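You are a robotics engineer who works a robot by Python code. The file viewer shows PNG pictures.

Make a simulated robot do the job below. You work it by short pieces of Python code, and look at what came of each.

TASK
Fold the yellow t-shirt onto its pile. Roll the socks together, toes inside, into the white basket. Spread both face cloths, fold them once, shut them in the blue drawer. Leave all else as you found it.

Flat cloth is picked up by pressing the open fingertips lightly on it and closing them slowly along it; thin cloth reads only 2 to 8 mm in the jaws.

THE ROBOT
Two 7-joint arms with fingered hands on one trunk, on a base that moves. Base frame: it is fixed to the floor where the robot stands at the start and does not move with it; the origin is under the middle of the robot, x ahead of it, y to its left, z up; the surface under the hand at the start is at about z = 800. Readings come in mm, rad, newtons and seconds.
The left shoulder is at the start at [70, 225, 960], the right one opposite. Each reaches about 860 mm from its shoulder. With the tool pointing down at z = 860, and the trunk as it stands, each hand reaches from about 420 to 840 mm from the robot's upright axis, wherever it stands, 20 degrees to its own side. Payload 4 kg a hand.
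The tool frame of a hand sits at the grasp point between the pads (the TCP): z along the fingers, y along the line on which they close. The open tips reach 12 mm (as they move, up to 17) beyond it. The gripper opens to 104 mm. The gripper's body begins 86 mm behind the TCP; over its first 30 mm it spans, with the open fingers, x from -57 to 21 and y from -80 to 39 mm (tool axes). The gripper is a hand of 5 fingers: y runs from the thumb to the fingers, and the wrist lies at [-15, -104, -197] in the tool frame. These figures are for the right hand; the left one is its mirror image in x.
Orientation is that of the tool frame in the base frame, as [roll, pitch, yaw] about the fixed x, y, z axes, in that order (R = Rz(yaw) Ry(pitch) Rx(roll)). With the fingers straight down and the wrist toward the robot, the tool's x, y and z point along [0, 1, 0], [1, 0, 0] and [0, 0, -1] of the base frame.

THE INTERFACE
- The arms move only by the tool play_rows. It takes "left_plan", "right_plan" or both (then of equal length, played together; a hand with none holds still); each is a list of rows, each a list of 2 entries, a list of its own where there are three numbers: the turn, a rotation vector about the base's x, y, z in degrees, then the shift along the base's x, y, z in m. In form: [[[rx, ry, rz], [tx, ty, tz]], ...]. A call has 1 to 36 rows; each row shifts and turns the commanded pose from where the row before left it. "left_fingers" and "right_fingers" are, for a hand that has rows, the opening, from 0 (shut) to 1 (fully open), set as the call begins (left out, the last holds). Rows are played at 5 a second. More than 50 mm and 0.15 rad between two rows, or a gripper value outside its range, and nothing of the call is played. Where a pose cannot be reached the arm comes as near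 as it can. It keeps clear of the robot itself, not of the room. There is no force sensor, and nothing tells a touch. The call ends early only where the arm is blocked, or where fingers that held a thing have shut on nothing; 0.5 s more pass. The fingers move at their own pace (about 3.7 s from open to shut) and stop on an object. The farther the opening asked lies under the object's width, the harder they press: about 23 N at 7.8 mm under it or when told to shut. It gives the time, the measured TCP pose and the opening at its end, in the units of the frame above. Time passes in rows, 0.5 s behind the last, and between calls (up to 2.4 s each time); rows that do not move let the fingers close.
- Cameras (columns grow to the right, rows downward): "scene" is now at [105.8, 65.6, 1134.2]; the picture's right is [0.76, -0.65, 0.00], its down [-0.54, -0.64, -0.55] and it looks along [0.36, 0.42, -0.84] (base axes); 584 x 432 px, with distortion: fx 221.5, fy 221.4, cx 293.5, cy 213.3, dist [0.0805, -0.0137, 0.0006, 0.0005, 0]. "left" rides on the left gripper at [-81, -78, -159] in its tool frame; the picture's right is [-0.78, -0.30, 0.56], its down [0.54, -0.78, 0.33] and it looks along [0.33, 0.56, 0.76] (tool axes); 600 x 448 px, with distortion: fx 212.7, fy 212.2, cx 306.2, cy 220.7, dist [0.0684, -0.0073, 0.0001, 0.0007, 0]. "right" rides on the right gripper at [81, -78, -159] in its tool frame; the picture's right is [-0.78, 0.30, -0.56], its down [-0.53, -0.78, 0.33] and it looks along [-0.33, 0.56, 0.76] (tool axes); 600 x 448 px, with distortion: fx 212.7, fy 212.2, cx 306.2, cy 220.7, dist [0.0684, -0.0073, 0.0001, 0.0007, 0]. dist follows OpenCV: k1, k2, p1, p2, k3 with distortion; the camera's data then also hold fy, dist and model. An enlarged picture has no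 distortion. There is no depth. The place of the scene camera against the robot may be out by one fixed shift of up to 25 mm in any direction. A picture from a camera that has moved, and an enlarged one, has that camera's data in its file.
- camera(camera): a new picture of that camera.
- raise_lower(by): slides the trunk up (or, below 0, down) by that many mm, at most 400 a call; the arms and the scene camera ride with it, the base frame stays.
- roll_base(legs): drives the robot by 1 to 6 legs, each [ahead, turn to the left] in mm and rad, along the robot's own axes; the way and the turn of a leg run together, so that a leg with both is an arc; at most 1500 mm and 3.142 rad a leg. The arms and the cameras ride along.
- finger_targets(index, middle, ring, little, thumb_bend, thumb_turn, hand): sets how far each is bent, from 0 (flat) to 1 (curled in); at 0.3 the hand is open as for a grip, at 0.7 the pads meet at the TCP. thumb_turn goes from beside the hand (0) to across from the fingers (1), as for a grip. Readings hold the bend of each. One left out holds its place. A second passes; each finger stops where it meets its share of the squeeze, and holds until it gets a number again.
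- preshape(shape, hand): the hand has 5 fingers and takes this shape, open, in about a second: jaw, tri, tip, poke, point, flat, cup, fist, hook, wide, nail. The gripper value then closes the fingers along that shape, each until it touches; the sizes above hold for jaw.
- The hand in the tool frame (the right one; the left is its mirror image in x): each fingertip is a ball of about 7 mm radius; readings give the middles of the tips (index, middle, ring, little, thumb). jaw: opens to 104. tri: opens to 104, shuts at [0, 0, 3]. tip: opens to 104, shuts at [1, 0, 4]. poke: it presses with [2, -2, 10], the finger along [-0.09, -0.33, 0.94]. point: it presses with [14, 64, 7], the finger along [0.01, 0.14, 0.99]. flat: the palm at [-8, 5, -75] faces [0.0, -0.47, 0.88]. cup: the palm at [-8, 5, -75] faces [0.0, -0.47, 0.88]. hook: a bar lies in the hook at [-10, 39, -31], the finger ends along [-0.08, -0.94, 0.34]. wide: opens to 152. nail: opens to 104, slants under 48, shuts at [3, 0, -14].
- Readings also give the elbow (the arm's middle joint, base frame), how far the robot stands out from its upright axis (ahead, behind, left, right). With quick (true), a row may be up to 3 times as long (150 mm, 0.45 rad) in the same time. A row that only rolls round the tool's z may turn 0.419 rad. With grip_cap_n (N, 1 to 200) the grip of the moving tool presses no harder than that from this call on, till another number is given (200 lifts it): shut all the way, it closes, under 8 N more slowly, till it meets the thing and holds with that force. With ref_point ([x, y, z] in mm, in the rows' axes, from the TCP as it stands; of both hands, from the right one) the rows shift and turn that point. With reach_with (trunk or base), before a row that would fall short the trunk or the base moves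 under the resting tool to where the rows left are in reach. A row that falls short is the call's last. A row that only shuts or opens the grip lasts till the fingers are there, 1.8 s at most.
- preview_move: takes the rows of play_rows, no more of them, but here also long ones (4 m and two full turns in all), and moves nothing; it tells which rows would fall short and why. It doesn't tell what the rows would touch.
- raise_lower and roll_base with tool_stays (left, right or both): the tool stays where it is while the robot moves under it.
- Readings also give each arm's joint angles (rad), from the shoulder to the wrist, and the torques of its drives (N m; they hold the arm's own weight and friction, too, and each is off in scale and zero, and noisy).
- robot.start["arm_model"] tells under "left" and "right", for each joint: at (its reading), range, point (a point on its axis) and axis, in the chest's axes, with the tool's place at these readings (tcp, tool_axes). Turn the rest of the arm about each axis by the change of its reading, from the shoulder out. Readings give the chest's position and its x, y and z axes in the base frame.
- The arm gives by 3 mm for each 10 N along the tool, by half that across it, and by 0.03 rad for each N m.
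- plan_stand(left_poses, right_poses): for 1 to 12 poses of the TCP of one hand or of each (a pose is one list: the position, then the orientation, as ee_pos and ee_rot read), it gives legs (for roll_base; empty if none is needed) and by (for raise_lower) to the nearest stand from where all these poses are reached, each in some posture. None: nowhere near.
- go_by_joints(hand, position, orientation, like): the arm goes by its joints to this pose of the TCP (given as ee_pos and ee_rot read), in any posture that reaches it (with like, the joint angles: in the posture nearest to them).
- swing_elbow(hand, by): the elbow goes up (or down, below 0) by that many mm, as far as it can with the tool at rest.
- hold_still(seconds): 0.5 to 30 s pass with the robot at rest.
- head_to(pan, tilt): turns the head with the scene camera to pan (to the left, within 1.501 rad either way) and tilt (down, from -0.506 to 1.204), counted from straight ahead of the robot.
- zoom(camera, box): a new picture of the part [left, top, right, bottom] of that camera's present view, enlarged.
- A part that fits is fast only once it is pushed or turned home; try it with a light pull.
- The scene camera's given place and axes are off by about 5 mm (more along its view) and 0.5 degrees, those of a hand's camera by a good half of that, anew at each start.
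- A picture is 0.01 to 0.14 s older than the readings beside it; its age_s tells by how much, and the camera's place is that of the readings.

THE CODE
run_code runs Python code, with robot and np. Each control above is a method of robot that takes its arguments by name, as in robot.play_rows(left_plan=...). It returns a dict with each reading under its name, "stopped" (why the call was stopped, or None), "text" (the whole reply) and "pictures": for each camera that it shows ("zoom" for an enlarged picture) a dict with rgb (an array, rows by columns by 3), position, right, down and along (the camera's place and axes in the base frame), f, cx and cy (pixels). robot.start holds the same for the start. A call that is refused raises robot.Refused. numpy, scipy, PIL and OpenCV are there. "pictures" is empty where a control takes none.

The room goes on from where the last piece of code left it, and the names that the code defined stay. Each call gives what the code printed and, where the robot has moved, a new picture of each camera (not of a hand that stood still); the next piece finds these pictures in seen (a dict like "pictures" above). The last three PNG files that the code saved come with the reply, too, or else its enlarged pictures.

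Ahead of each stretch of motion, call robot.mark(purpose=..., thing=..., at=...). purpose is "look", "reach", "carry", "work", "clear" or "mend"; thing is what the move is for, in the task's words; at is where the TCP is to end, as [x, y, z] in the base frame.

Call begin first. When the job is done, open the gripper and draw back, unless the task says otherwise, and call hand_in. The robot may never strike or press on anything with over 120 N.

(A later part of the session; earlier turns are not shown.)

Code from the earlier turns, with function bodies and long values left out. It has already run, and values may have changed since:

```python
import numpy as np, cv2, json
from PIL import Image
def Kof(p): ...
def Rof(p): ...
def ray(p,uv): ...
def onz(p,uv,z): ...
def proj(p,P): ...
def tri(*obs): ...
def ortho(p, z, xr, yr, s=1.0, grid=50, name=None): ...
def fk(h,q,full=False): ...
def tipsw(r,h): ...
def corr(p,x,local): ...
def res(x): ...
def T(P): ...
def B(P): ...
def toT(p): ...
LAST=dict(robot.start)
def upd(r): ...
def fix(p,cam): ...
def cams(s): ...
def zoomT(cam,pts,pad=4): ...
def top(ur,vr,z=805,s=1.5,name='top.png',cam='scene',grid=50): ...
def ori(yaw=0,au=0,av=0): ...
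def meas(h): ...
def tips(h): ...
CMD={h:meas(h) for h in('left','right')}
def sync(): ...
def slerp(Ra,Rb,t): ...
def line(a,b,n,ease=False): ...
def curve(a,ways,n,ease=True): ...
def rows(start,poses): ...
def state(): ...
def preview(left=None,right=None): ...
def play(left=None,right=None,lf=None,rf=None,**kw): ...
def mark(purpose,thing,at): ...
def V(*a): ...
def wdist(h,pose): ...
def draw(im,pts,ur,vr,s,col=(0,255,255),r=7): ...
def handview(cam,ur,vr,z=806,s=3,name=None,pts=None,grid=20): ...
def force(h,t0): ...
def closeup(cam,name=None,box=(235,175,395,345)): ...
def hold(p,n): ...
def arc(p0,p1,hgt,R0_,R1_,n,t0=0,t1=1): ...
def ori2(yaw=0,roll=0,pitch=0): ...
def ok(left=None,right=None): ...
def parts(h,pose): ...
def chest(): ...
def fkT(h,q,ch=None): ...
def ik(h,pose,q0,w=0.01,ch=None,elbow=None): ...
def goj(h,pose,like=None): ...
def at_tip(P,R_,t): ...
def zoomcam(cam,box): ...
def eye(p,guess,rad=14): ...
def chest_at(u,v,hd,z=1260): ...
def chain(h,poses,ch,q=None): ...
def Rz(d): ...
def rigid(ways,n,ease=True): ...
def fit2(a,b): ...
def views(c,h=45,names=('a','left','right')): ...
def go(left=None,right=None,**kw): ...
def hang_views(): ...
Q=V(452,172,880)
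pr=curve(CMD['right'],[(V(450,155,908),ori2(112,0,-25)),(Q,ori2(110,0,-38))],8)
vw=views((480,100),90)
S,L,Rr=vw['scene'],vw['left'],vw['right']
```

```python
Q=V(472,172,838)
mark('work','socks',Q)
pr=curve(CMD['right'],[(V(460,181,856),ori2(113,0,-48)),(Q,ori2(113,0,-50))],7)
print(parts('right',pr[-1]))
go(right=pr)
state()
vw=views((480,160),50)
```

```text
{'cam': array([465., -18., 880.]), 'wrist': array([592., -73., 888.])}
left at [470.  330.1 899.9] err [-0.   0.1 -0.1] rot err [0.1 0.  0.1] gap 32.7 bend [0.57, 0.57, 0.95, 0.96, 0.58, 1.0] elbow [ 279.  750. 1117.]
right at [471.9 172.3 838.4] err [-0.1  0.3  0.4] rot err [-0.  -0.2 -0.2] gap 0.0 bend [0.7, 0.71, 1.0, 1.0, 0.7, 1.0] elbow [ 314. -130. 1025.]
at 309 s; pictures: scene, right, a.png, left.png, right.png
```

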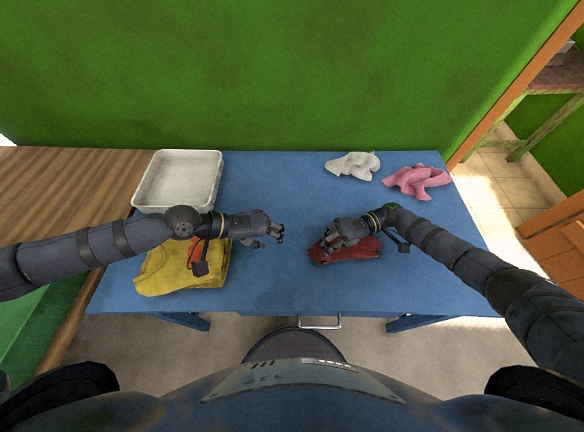

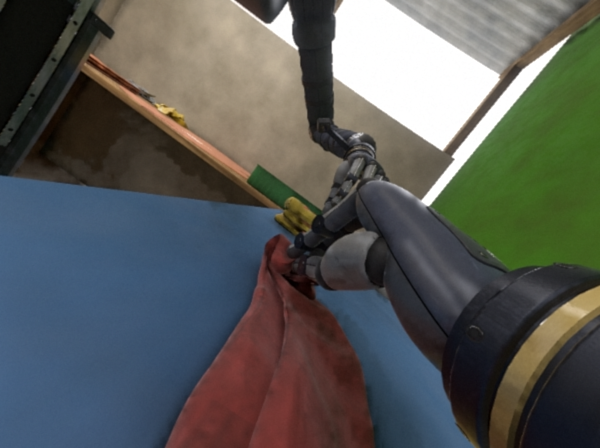

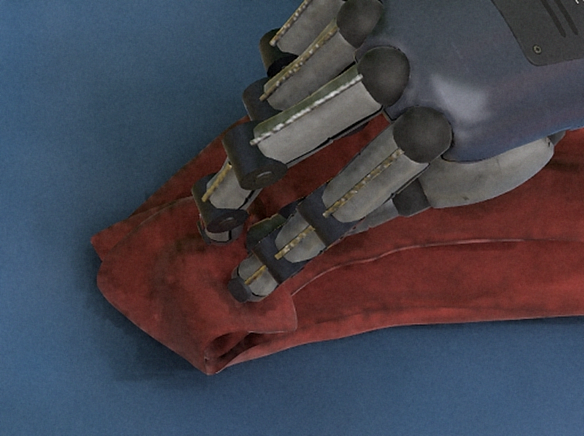

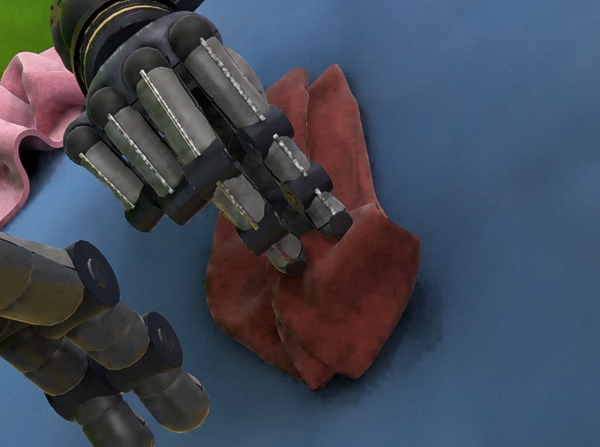

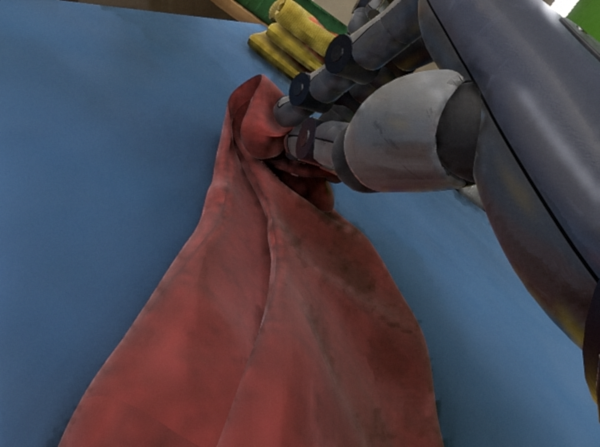

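```python
mark('reach','socks',CMD['left'][0])
upd(robot.preshape(shape='flat',hand='left'))
print(LAST['left_fingertips'],LAST['left_bend'])
state()
S,L,Rr=vw['scene'],vw['left'],vw['right']
print('near corner',tri((S,(210,372)),(L,(420,240))),tri((S,(210,372)),(Rr,(260,76))))
print('rear corner top sock',tri((S,(98,282)),(L,(357,377))))
print('rear corner other',tri((S,(92,242)),(L,(315,390))))
print('toe front near',tri((S,(296,328)),(L,(375,205))))
print('heel',onz(L,[(207,300),(250,350),(215,240)],803).round())
p=top((400,600),(-20,240),z=806,s=4,name='top.png',grid=20)
p=robot.camera(camera='left')['pictures']['left'];Image.fromarray(p['rgb']).resize((1200,896),Image.LANCZOS).save('left.png')
p=robot.camera(camera='scene')['pictures']['scene'];p=robot.zoom(camera='scene',box=[190,180,400,300])['pictures']['zoom'];Image.fromarray(p['rgb']).resize((1168,int(1168*p['rgb'].shape[0]/p['rgb'].shape[1])),Image.LANCZOS).save('a.png')
```

```text
[[-12.3, 93.8, -22.1], [10.3, 103.2, -16.4], [33.0, 93.7, -18.7], [56.3, 65.1, -25.5], [-45.0, 54.1, -45.9]] [0.02, 0.02, 0.04, 0.18, 0.33, 0.14]
left at [469.9 330.  899.9] err [-0.1  0.  -0.1] rot err [0.1 0.  0.1] gap 96.0 bend [0.02, 0.02, 0.04, 0.18, 0.33, 0.14] elbow [ 279.  750. 1117.]
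right at [471.5 172.3 838.4] err [-0.5  0.3  0.4] rot err [-0.1 -0.2 -0. ] gap 0.0 bend [0.7, 0.71, 1.0, 1.0, 0.7, 1.0] elbow [ 314. -130. 1025.]
near corner (array([434.5, 184.6, 818.9]), [1.6, 1.6]) (array([433.1, 187.9, 838.4]), [6.9, 6.9])
rear corner top sock (array([473.4, 219.5, 799.1]), [1.2, 1.2])
rear corner other (array([488.2, 221.7, 802.4]), [2.4, 2.4])
toe front near (array([449.8, 155.4, 820.6]), [2.0, 2.0])
heel [[551. 141. 803.]
 [523. 186. 803.]
 [550.  98. 803.]]
at 310 s; pictures: scene, left, top.png, left.png, a.png
```

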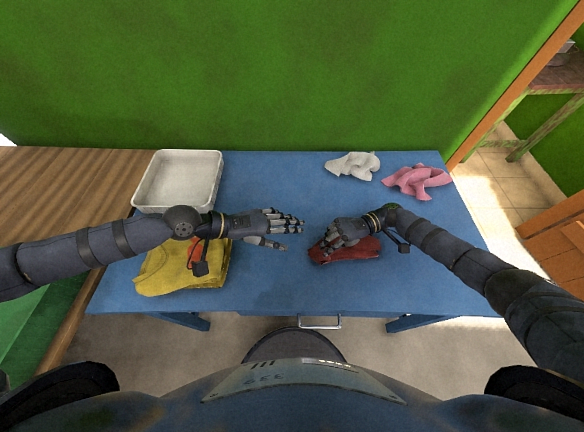

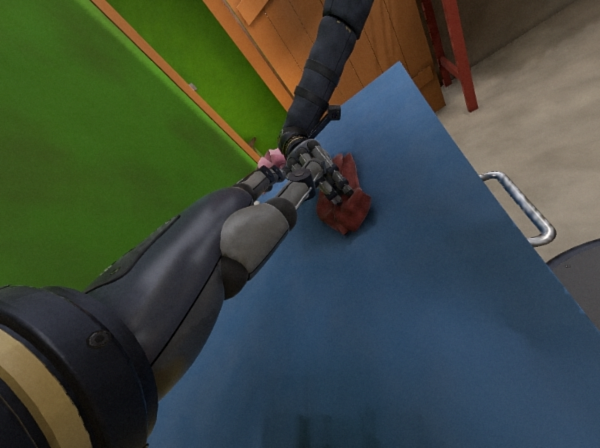

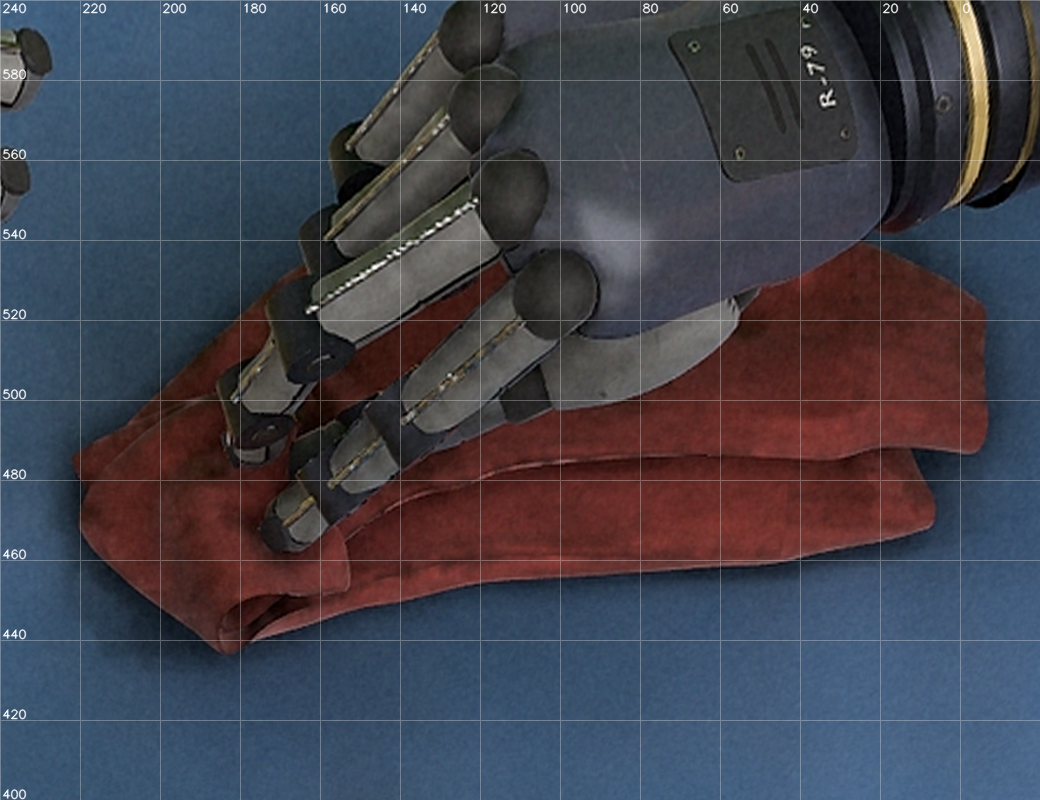

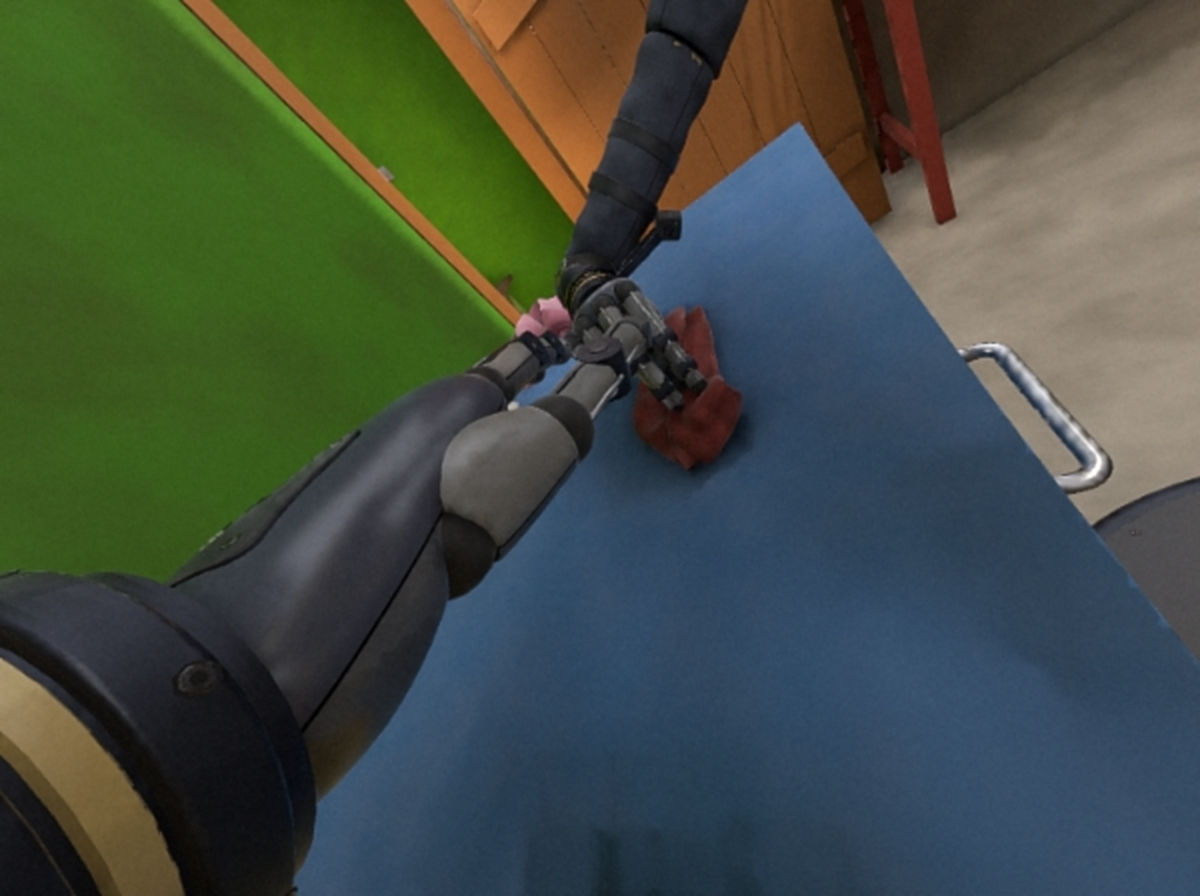

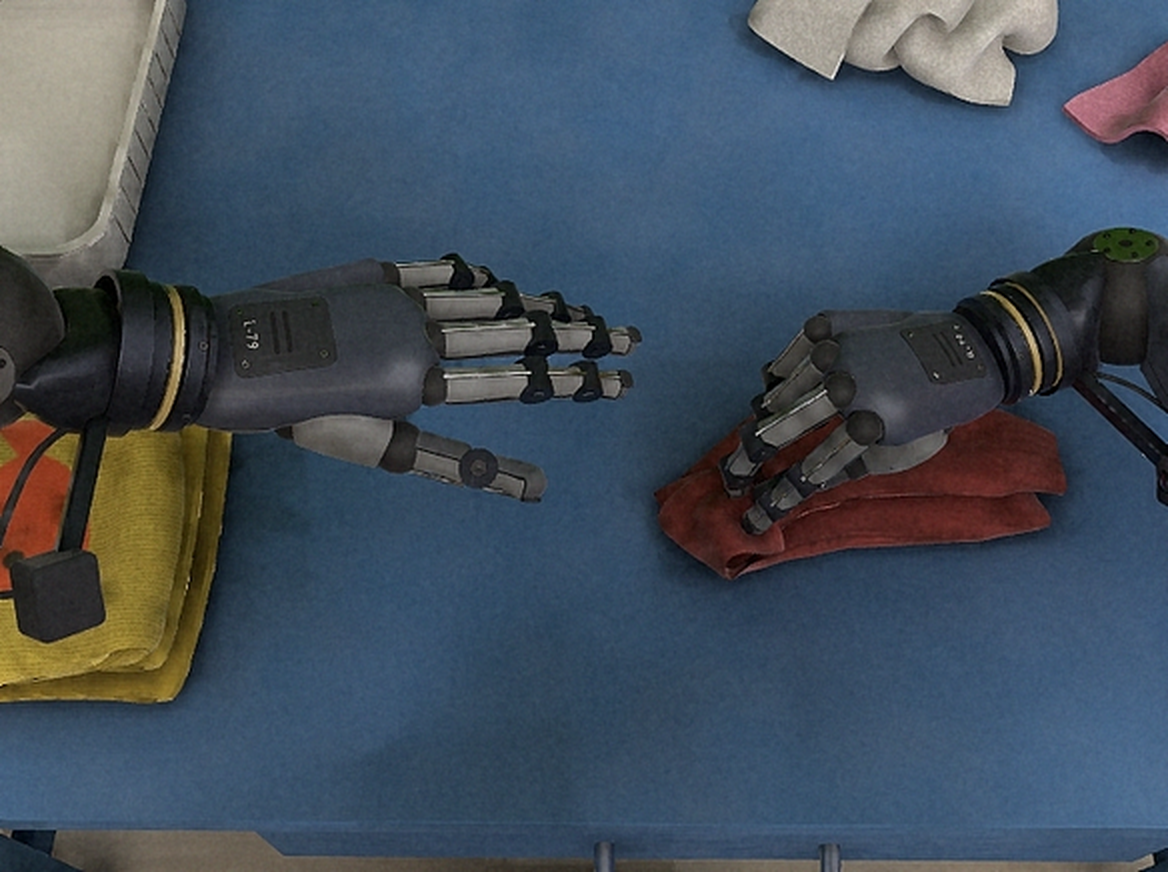

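```python
TM=V(10.3,103.2,-16.4)
def flat(P,yaw,pitch,roll=0): return at_tip(P,ori2(yaw,roll,pitch),TM)
def tipcurve(ways,n,ease=True):
    a=(CMD['left'][0]+CMD['left'][1]@TM,CMD['left'][1])
    return [at_tip(P,R_,TM) for P,R_ in curve(a,[(V(*w[0]),ori2(w[1],w[3] if len(w)>3 else 0,w[2])) for w in ways],n,ease)]
pl=tipcurve([((464,218,862),-68,-22),((466,210,841),-65,-23)],7)
print(parts('left',pl[-1]),ok(left=pl))
mark('reach','socks',pl[-1][0])
go(left=pl)
state();print(tips('left').round())
vw=views((475,190),45)
```

```text
{'cam': array([289., 373., 901.]), 'wrist': array([340., 492., 954.])} ['every row is in reach']
left at [418.8 285.7 785.2] err [-0.4 -0.2 -0.4] rot err [ 0.2  0.2 -0.1] gap 0.0 bend [0.0, 0.0, 0.01, 0.0, 0.71, 0.0] elbow [ 211.  703. 1023.]
right at [471.4 172.2 838.6] err [-0.6  0.2  0.6] rot err [-0.  -0.2 -0.2] gap 0.0 bend [0.7, 0.71, 1.0, 1.0, 0.7, 1.0] elbow [ 314. -130. 1025.]
[[441. 209. 845.]
 [465. 208. 840.]
 [483. 228. 845.]
 [493. 258. 848.]
 [397. 239. 850.]]
at 312 s; pictures: scene, left, a.png, left.png, right.png
```

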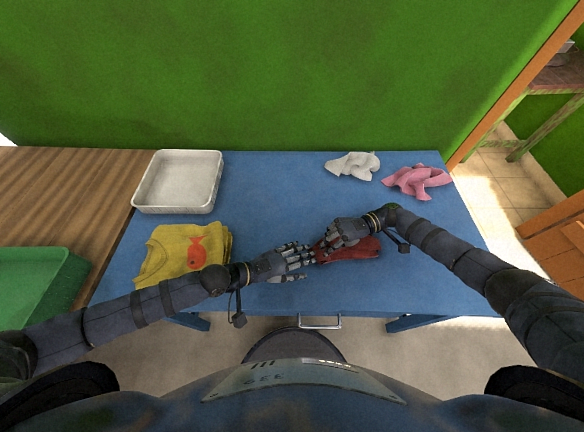

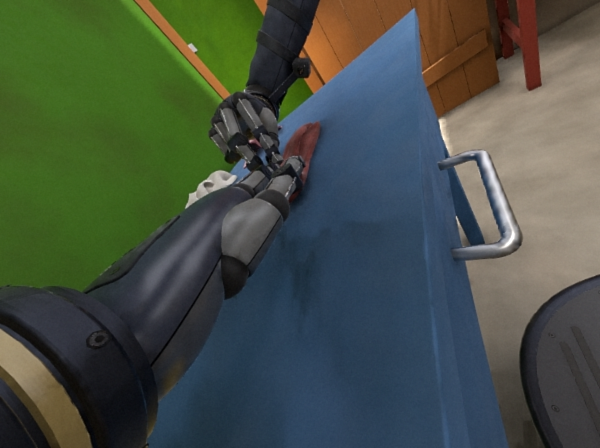

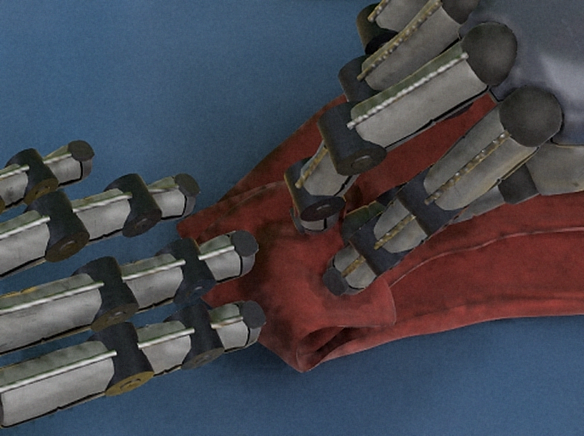

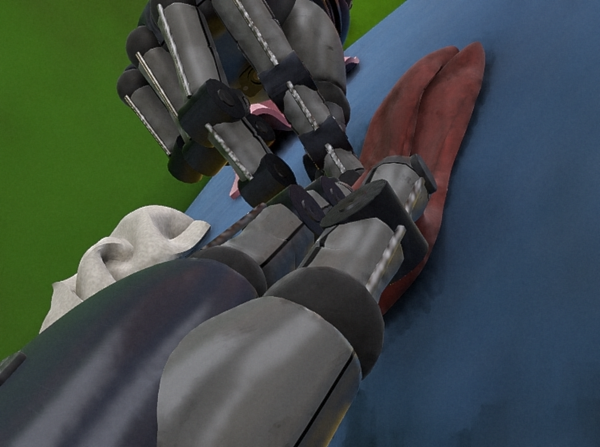

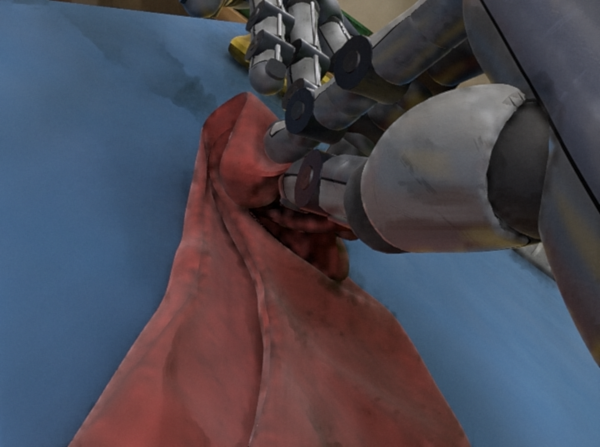

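```python
print(LAST['left_fingertips'])
TM=np.array(LAST['left_fingertips'][1])
Pr,Rr_=CMD['right'];d=V(np.cos(np.radians(-67)),np.sin(np.radians(-67)),0)
mark('work','socks',Pr+d*45)
pr=line(CMD['right'],(Pr+V(0,0,4)+d*3,Rr_),3)
pr+=curve(pr[-1],[(Pr+V(0,0,8)+d*22,Rr_),(Pr+V(0,0,22)+d*55,ori2(110,0,-47))],7)
pl=tipcurve([((469,203,840),-65,-23)],3)
c0=CMD['left'];CMD['left']=pl[-1]
pl+=tipcurve([((475,188,839),-65,-25),((482,173,834),-66,-27)],7);CMD['left']=c0
print(parts('left',pl[-1]))
go(left=pl,right=pr,rf=0.2)
state();print(tips('left').round())
vw=views((480,175),45)
```

```text
[[-12.2, 96.3, -24.4], [9.4, 104.1, -15.9], [33.9, 96.5, -24.1], [55.0, 76.2, -36.2], [-39.9, 56.2, -47.1]]
{'cam': array([307., 344., 879.]), 'wrist': array([358., 465., 925.])}
left at [438.5 247.1 772. ] err [-0.1 -0.2 -0.6] rot err [ 0.4  0.3 -0.2] gap 0.0 bend [0.0, 0.0, 0.01, 0.0, 0.71, 0.0] elbow [ 239.  676. 1008.]
right at [493.2 121.5 860.6] err [-0.3  0.1  0.6] rot err [-0.3 -0.1 -0.1] gap 22.6 bend [0.62, 0.62, 0.95, 0.96, 0.61, 1.0] elbow [ 311. -162. 1048.]
[[458. 173. 837.]
 [482. 172. 833.]
 [500. 192. 837.]
 [510. 222. 838.]
 [414. 204. 839.]]
at 314 s; pictures: scene, right, left, a.png, left.png, right.png
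```

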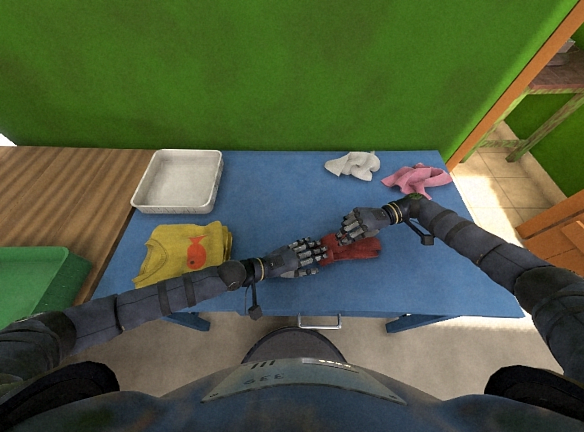

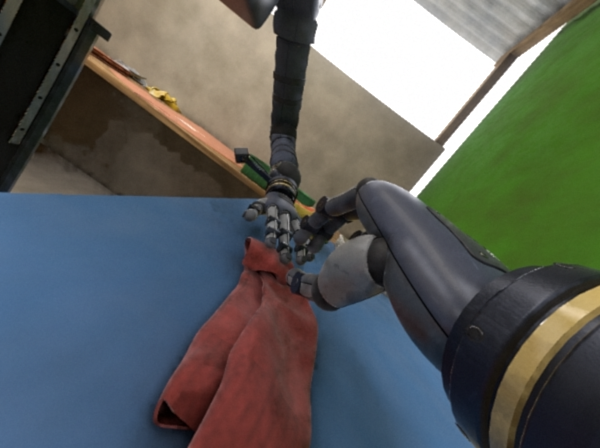

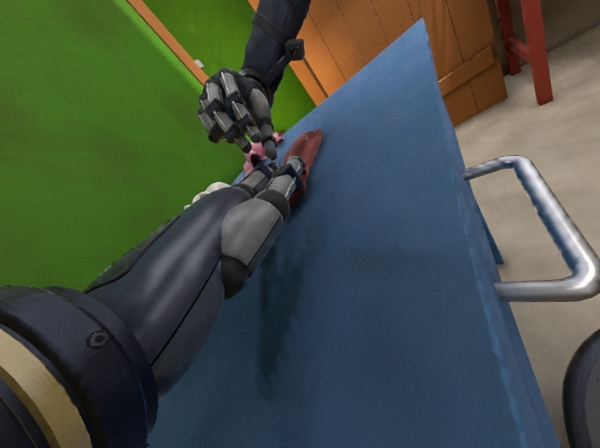

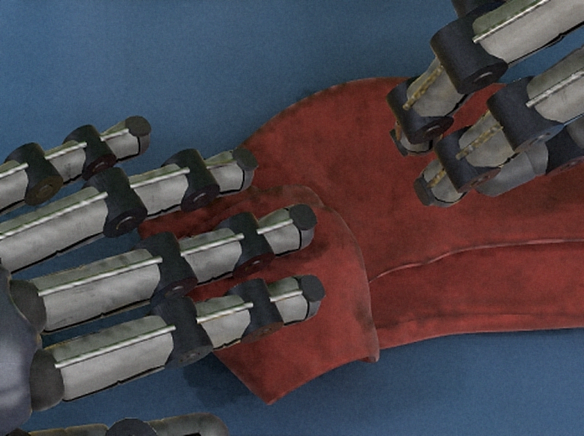

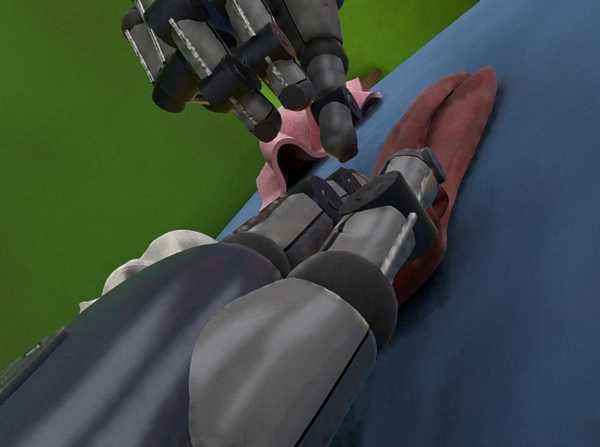

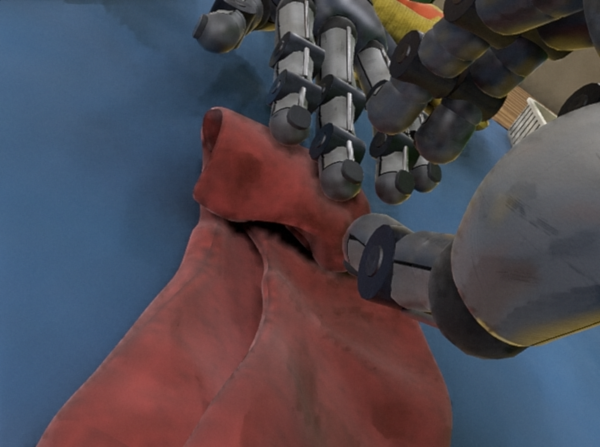

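```python
S,L,Rr=vw['scene'],vw['left'],vw['right']
print('near rear corner',tri((S,(271,403)),(Rr,(210,110))))
print('near front corner',tri((S,(378,360)),(Rr,(196,195))))
print('front mid',tri((S,(368,280)),(Rr,(275,215))))
print('tip check',tri((S,(312,290)),(Rr,(297,120))),tips('left')[0].round())
p=top((400,600),(0,260),z=820,s=4,name='top.png',grid=20)
p=zoomT('right',[V(420,140,800),V(520,200,840),V(420,200,840),V(520,140,800)]);Image.fromarray(p['rgb']).resize((1200,896),Image.LANCZOS).save('right.png')
```

```text
near rear corner (array([428.1, 179.8, 822.8]), [2.1, 2.1])
near front corner (array([446.1, 144.5, 811.5]), [2.2, 2.2])
front mid (array([468.8, 146.8, 820.5]), [2.3, 2.3])
tip check (array([455.9, 167.7, 842.4]), [1.8, 1.8]) [458. 173. 837.]
at 314 s; pictures: top.png, right.png
```

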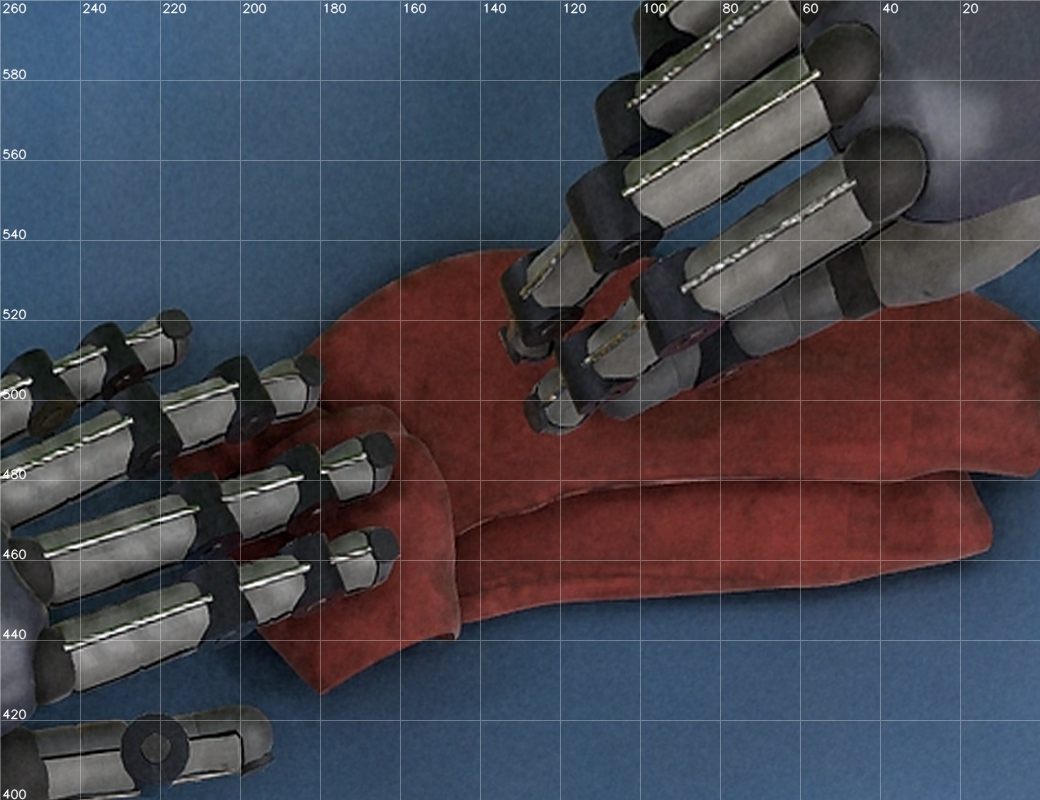

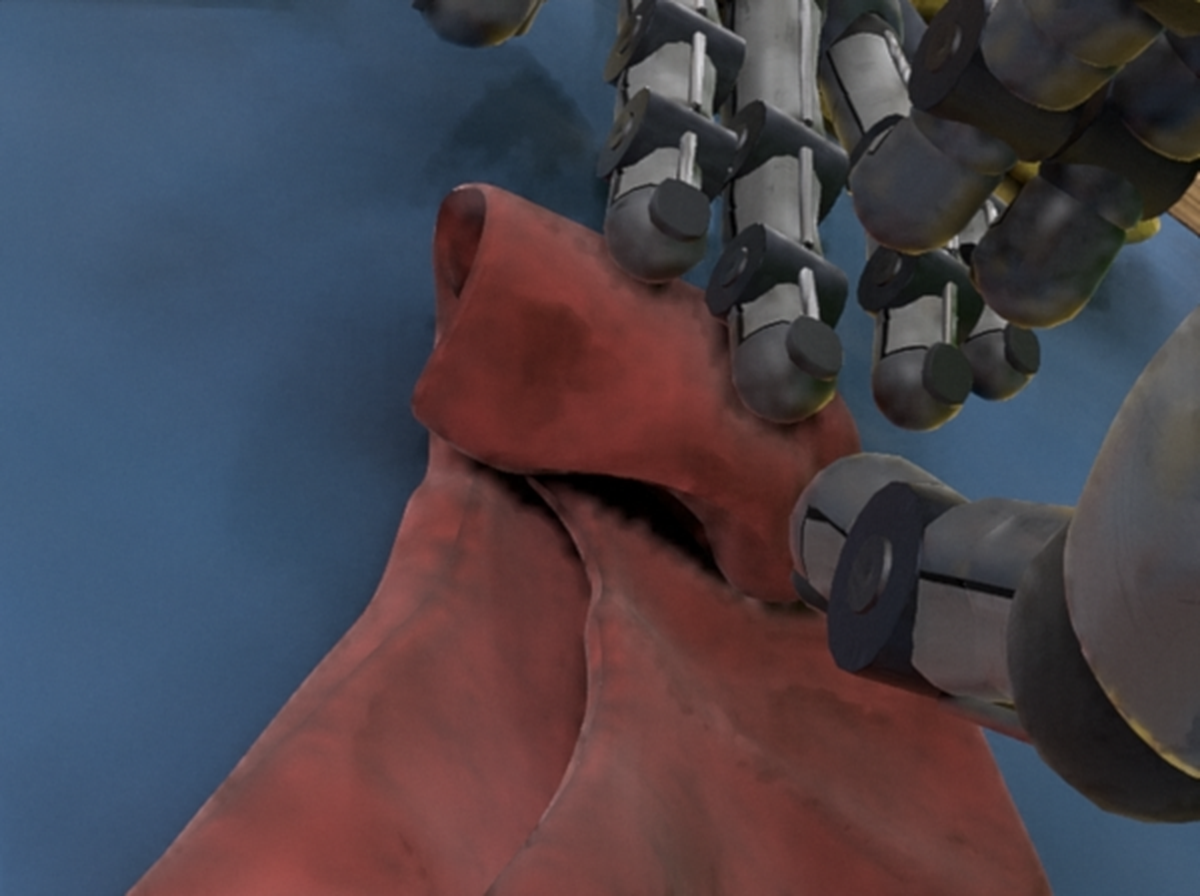

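```python
pl=tipcurve([((476,174,828.5),-58,-30)],3)
c0=CMD['left'];CMD['left']=pl[-1]
pl+=tipcurve([((490,147,828),-60,-31),((502,120,828.5),-63,-31)],9,False);CMD['left']=c0
pr=curve(CMD['right'],[(V(480,60,885),ori2(95,0,-45)),(V(455,20,890),ori2(80,0,-42))],12)
print(parts('left',pl[2]),parts('left',pl[-1]))
mark('work','socks',pl[-1][0])
go(left=pl,right=pr)
state();print(tips('left').round())
vw=views((480,150),50)
```

```text
{'cam': array([278., 321., 861.]), 'wrist': array([310., 449., 903.])} {'cam': array([317., 284., 857.]), 'wrist': array([361., 410., 897.])}
left at [456.4 187.5 760.3] err [-0.4 -0.4 -1. ] rot err [0.  0.  0.1] gap 0.0 bend [0.0, 0.0, 0.01, 0.0, 0.71, 0.0] elbow [231. 618. 971.]
right at [455.   20.7 890.3] err [-0.   0.7  0.3] rot err [-0.5  0.1 -0. ] gap 22.6 bend [0.62, 0.62, 0.95, 0.96, 0.61, 1.0] elbow [ 163. -259. 1105.]
[[477. 120. 831.]
 [502. 120. 828.]
 [519. 140. 831.]
 [527. 171. 831.]
 [432. 148. 830.]]
at 317 s; pictures: scene, right, left, a.png, left.png, right.png
```

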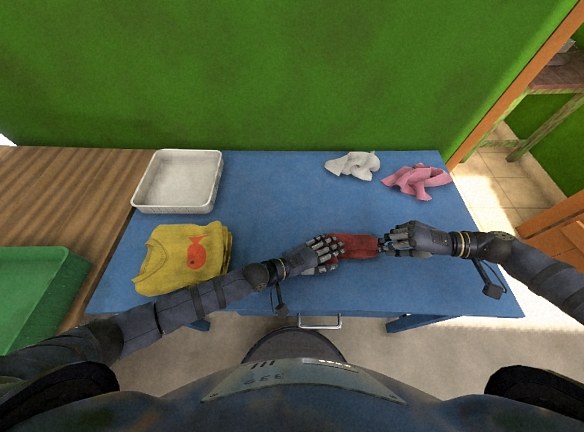

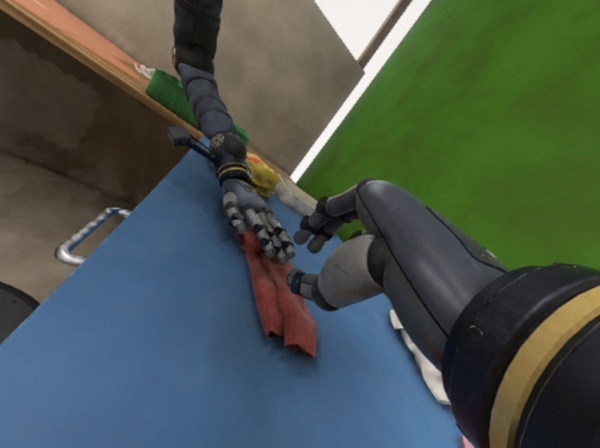

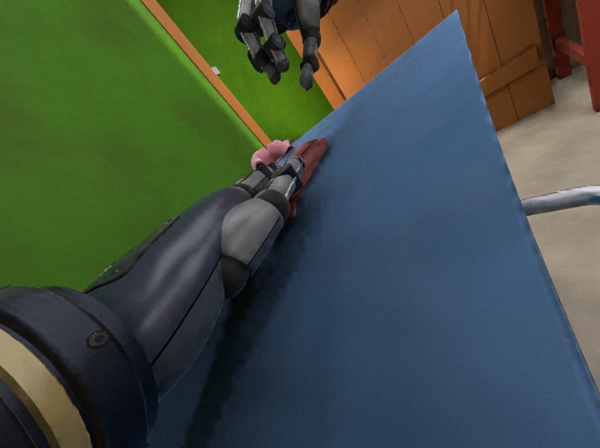

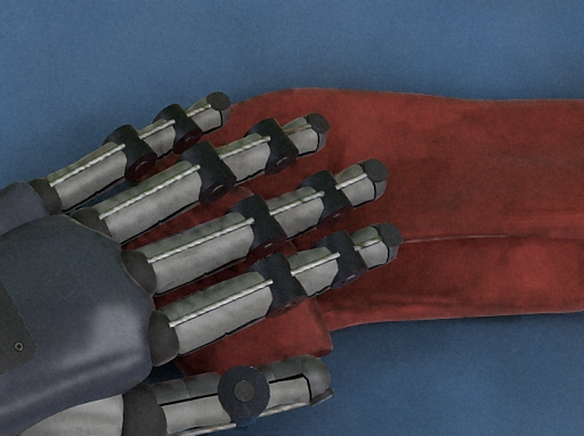

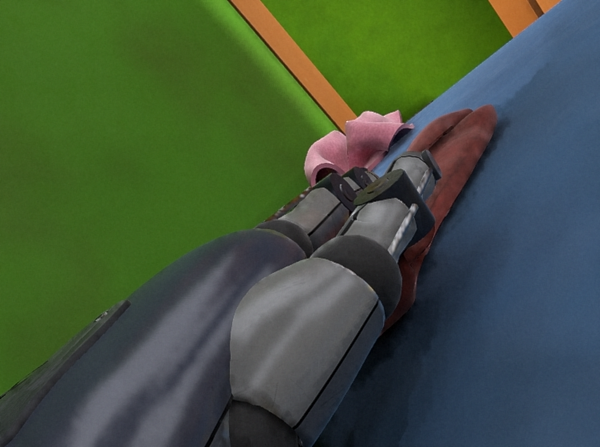

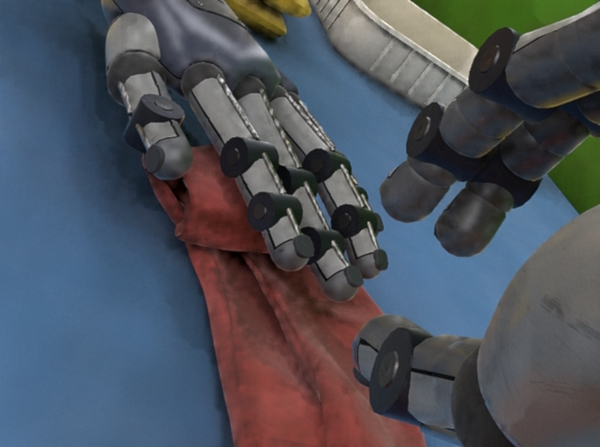

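```python
pl=tipcurve([((502,119,820),-63,-32)],3)
c0=CMD['left'];CMD['left']=pl[-1]
pl+=tipcurve([((520,78,821),-68,-32)],8,False);CMD['left']=c0
pr=curve(CMD['right'],[(V(445,-25,880),ori2(75,0,-45))],11)
print(parts('left',pl[2]),parts('left',pl[-1]))
mark('work','socks',pl[-1][0])
go(left=pl,right=pr)
state();print(tips('left').round())
vw=views((480,130),55)
```

```text
{'cam': array([317., 283., 845.]), 'wrist': array([360., 410., 883.])} {'cam': array([350., 258., 846.]), 'wrist': array([404., 380., 884.])}
left at [481.6 148.6 751.3] err [ 0.2  0.1 -1.1] rot err [ 0.  -0.1 -0.3] gap 0.0 bend [0.0, 0.0, 0.01, 0.0, 0.71, 0.0] elbow [309. 591. 994.]
right at [445.3 -24.8 879.7] err [ 0.3  0.2 -0.3] rot err [-0.4  0.4 -0. ] gap 22.6 bend [0.62, 0.62, 0.95, 0.96, 0.61, 1.0] elbow [ 121. -238. 1074.]
[[496.  80. 823.]
 [520.  78. 820.]
 [539.  97. 823.]
 [549. 127. 822.]
 [453. 113. 821.]]
at 320 s; pictures: scene, right, left, a.png, left.png, right.png
```

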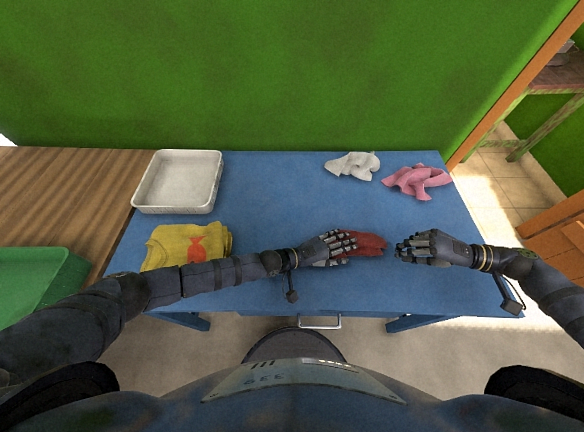

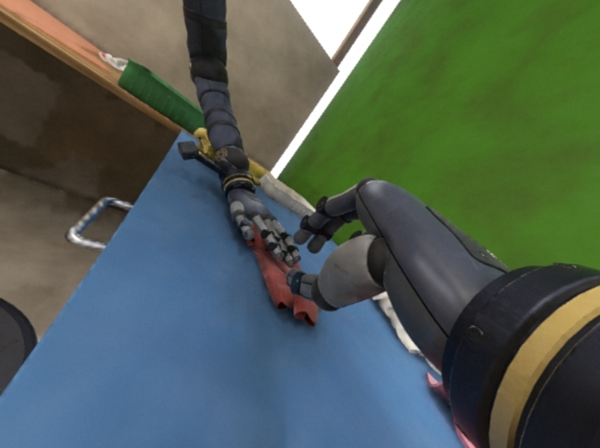

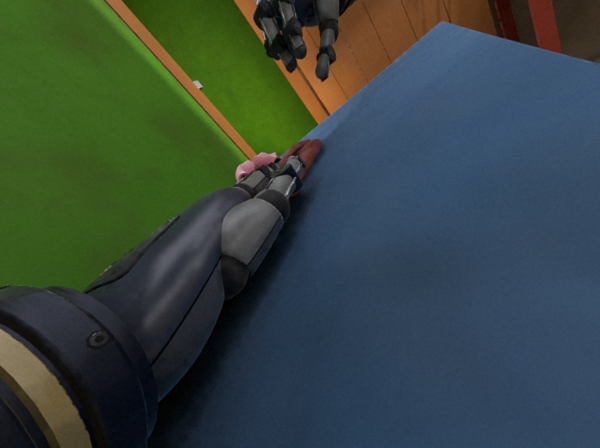

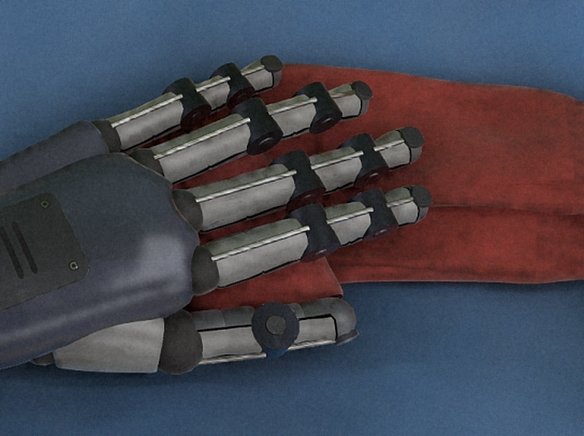

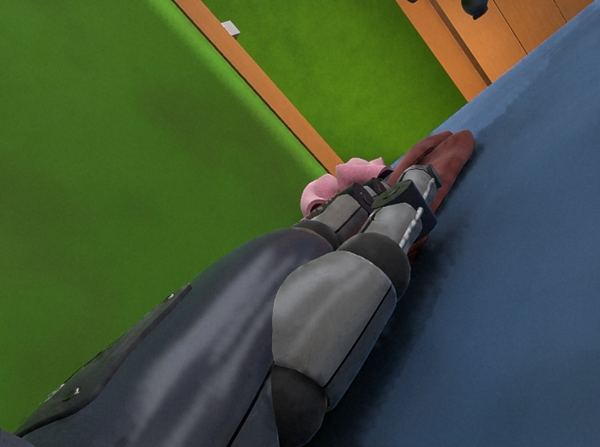

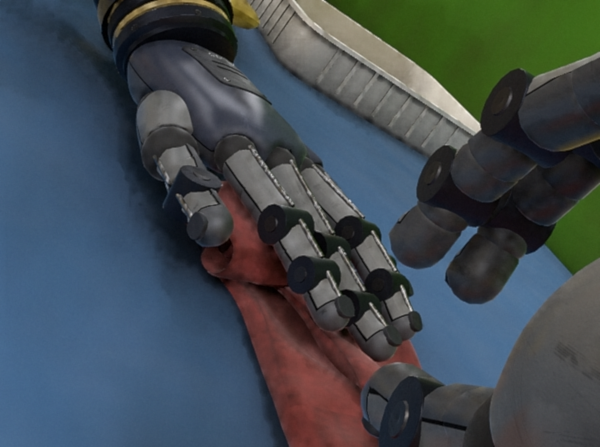

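```python
p=top((400,600),(-60,220),z=808,s=4,name='top.png',grid=20)
S,L,Rr=vw['scene'],vw['left'],vw['right']
print('near front corner',tri((S,(343,292)),(Rr,(212,275))))
p=zoomT('right',[V(440,110,800),V(500,160,830),V(440,160,830),V(500,110,800)]);Image.fromarray(p['rgb']).resize((1200,896),Image.LANCZOS).save('right.png')
```

```text
near front corner (array([460.3, 103.2, 809.3]), [2.0, 2.0])
at 320 s; pictures: top.png, right.png
```

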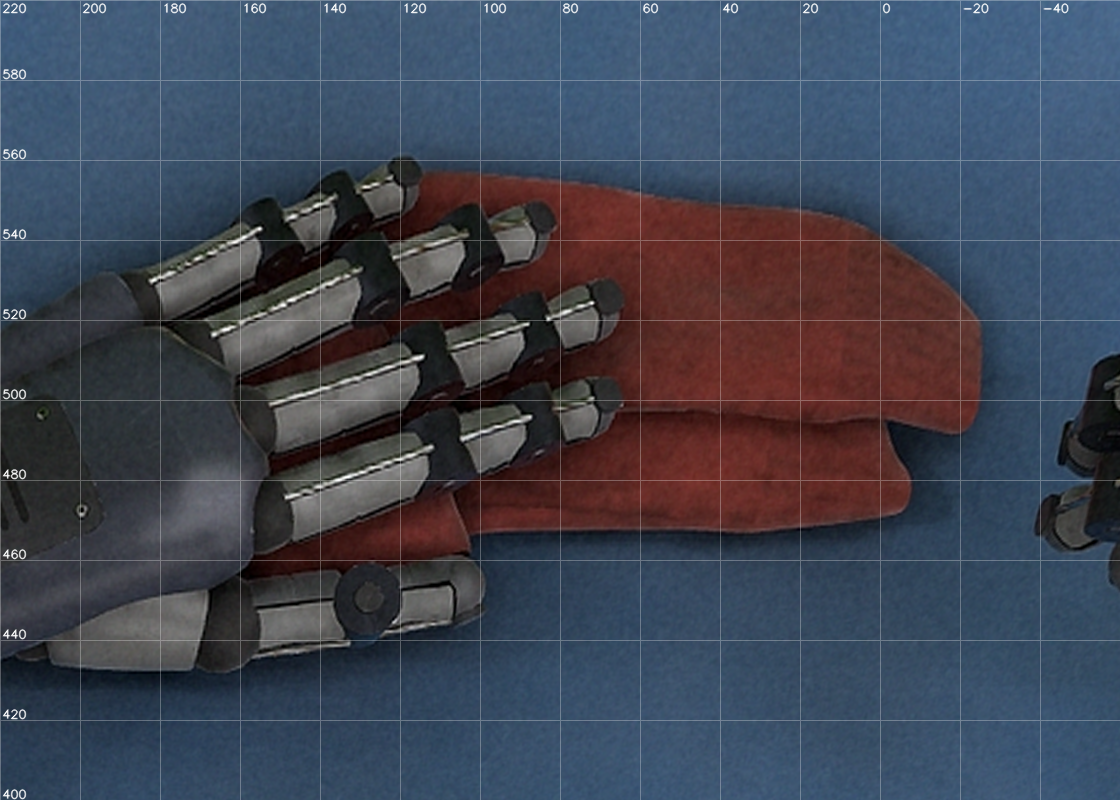

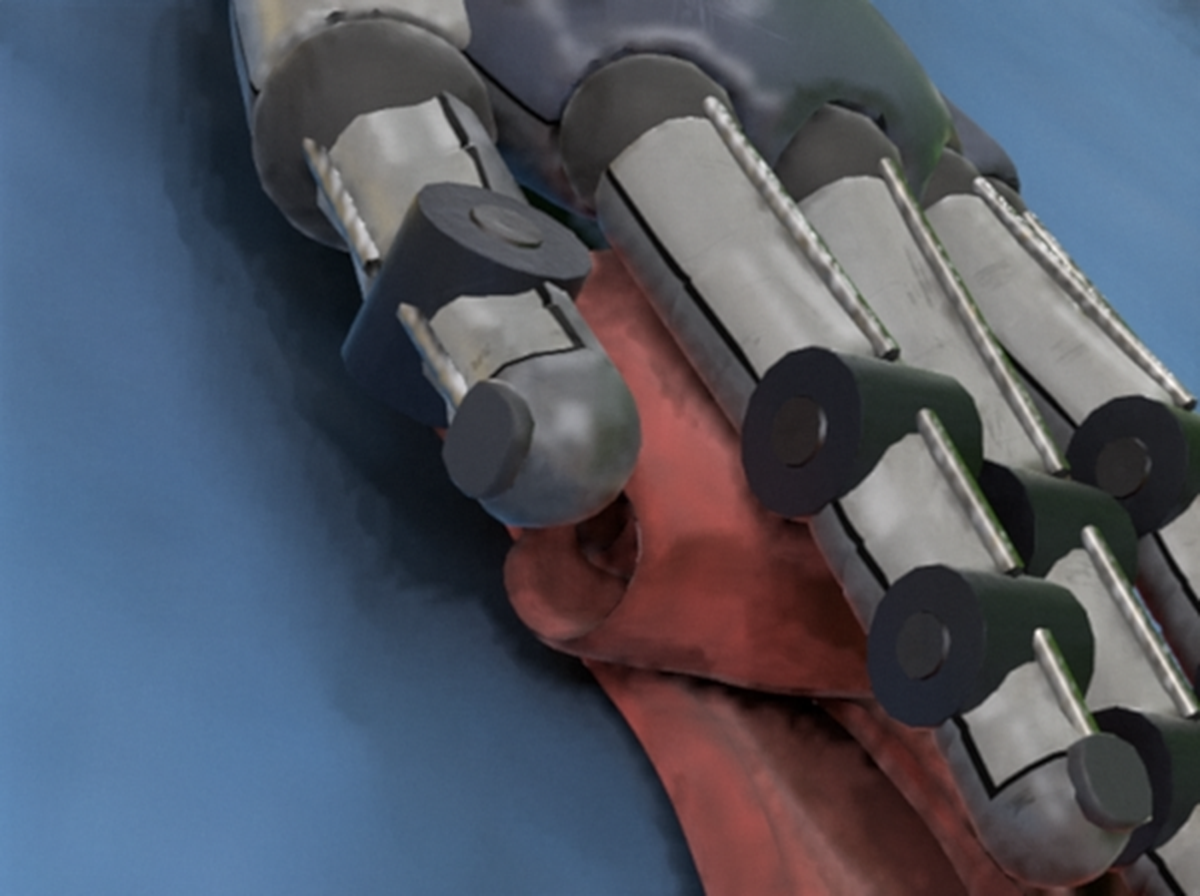

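```python
pl=tipcurve([((523,66,824),-70,-32),((533,30,826),-75,-32)],9,False)
pr=curve(CMD['right'],[(V(440,-75,880),ori2(72,0,-45))],9)
mark('work','socks',pl[-1][0])
go(left=pl,right=pr)
state();print(tips('left').round())
vw=views((490,100),55)
p=top((400,600),(-80,200),z=808,s=4,name='top.png',grid=20)
```

```text
left at [503.1 104.4 756.5] err [-0.1 -0.3 -0.9] rot err [-0.  -0.  -0.1] gap 0.0 bend [0.0, 0.0, 0.01, 0.0, 0.71, 0.0] elbow [ 385.  542. 1038.]
right at [439.9 -74.9 880. ] err [-0.1  0.1  0. ] rot err [-0.4  0.1 -0. ] gap 22.6 bend [0.62, 0.62, 0.95, 0.96, 0.61, 1.0] elbow [ 106. -234. 1069.]
[[509.  35. 828.]
 [533.  31. 826.]
 [554.  46. 828.]
 [568.  75. 828.]
 [470.  72. 826.]]
at 322 s; pictures: scene, right, left, left.png, right.png, top.png
```

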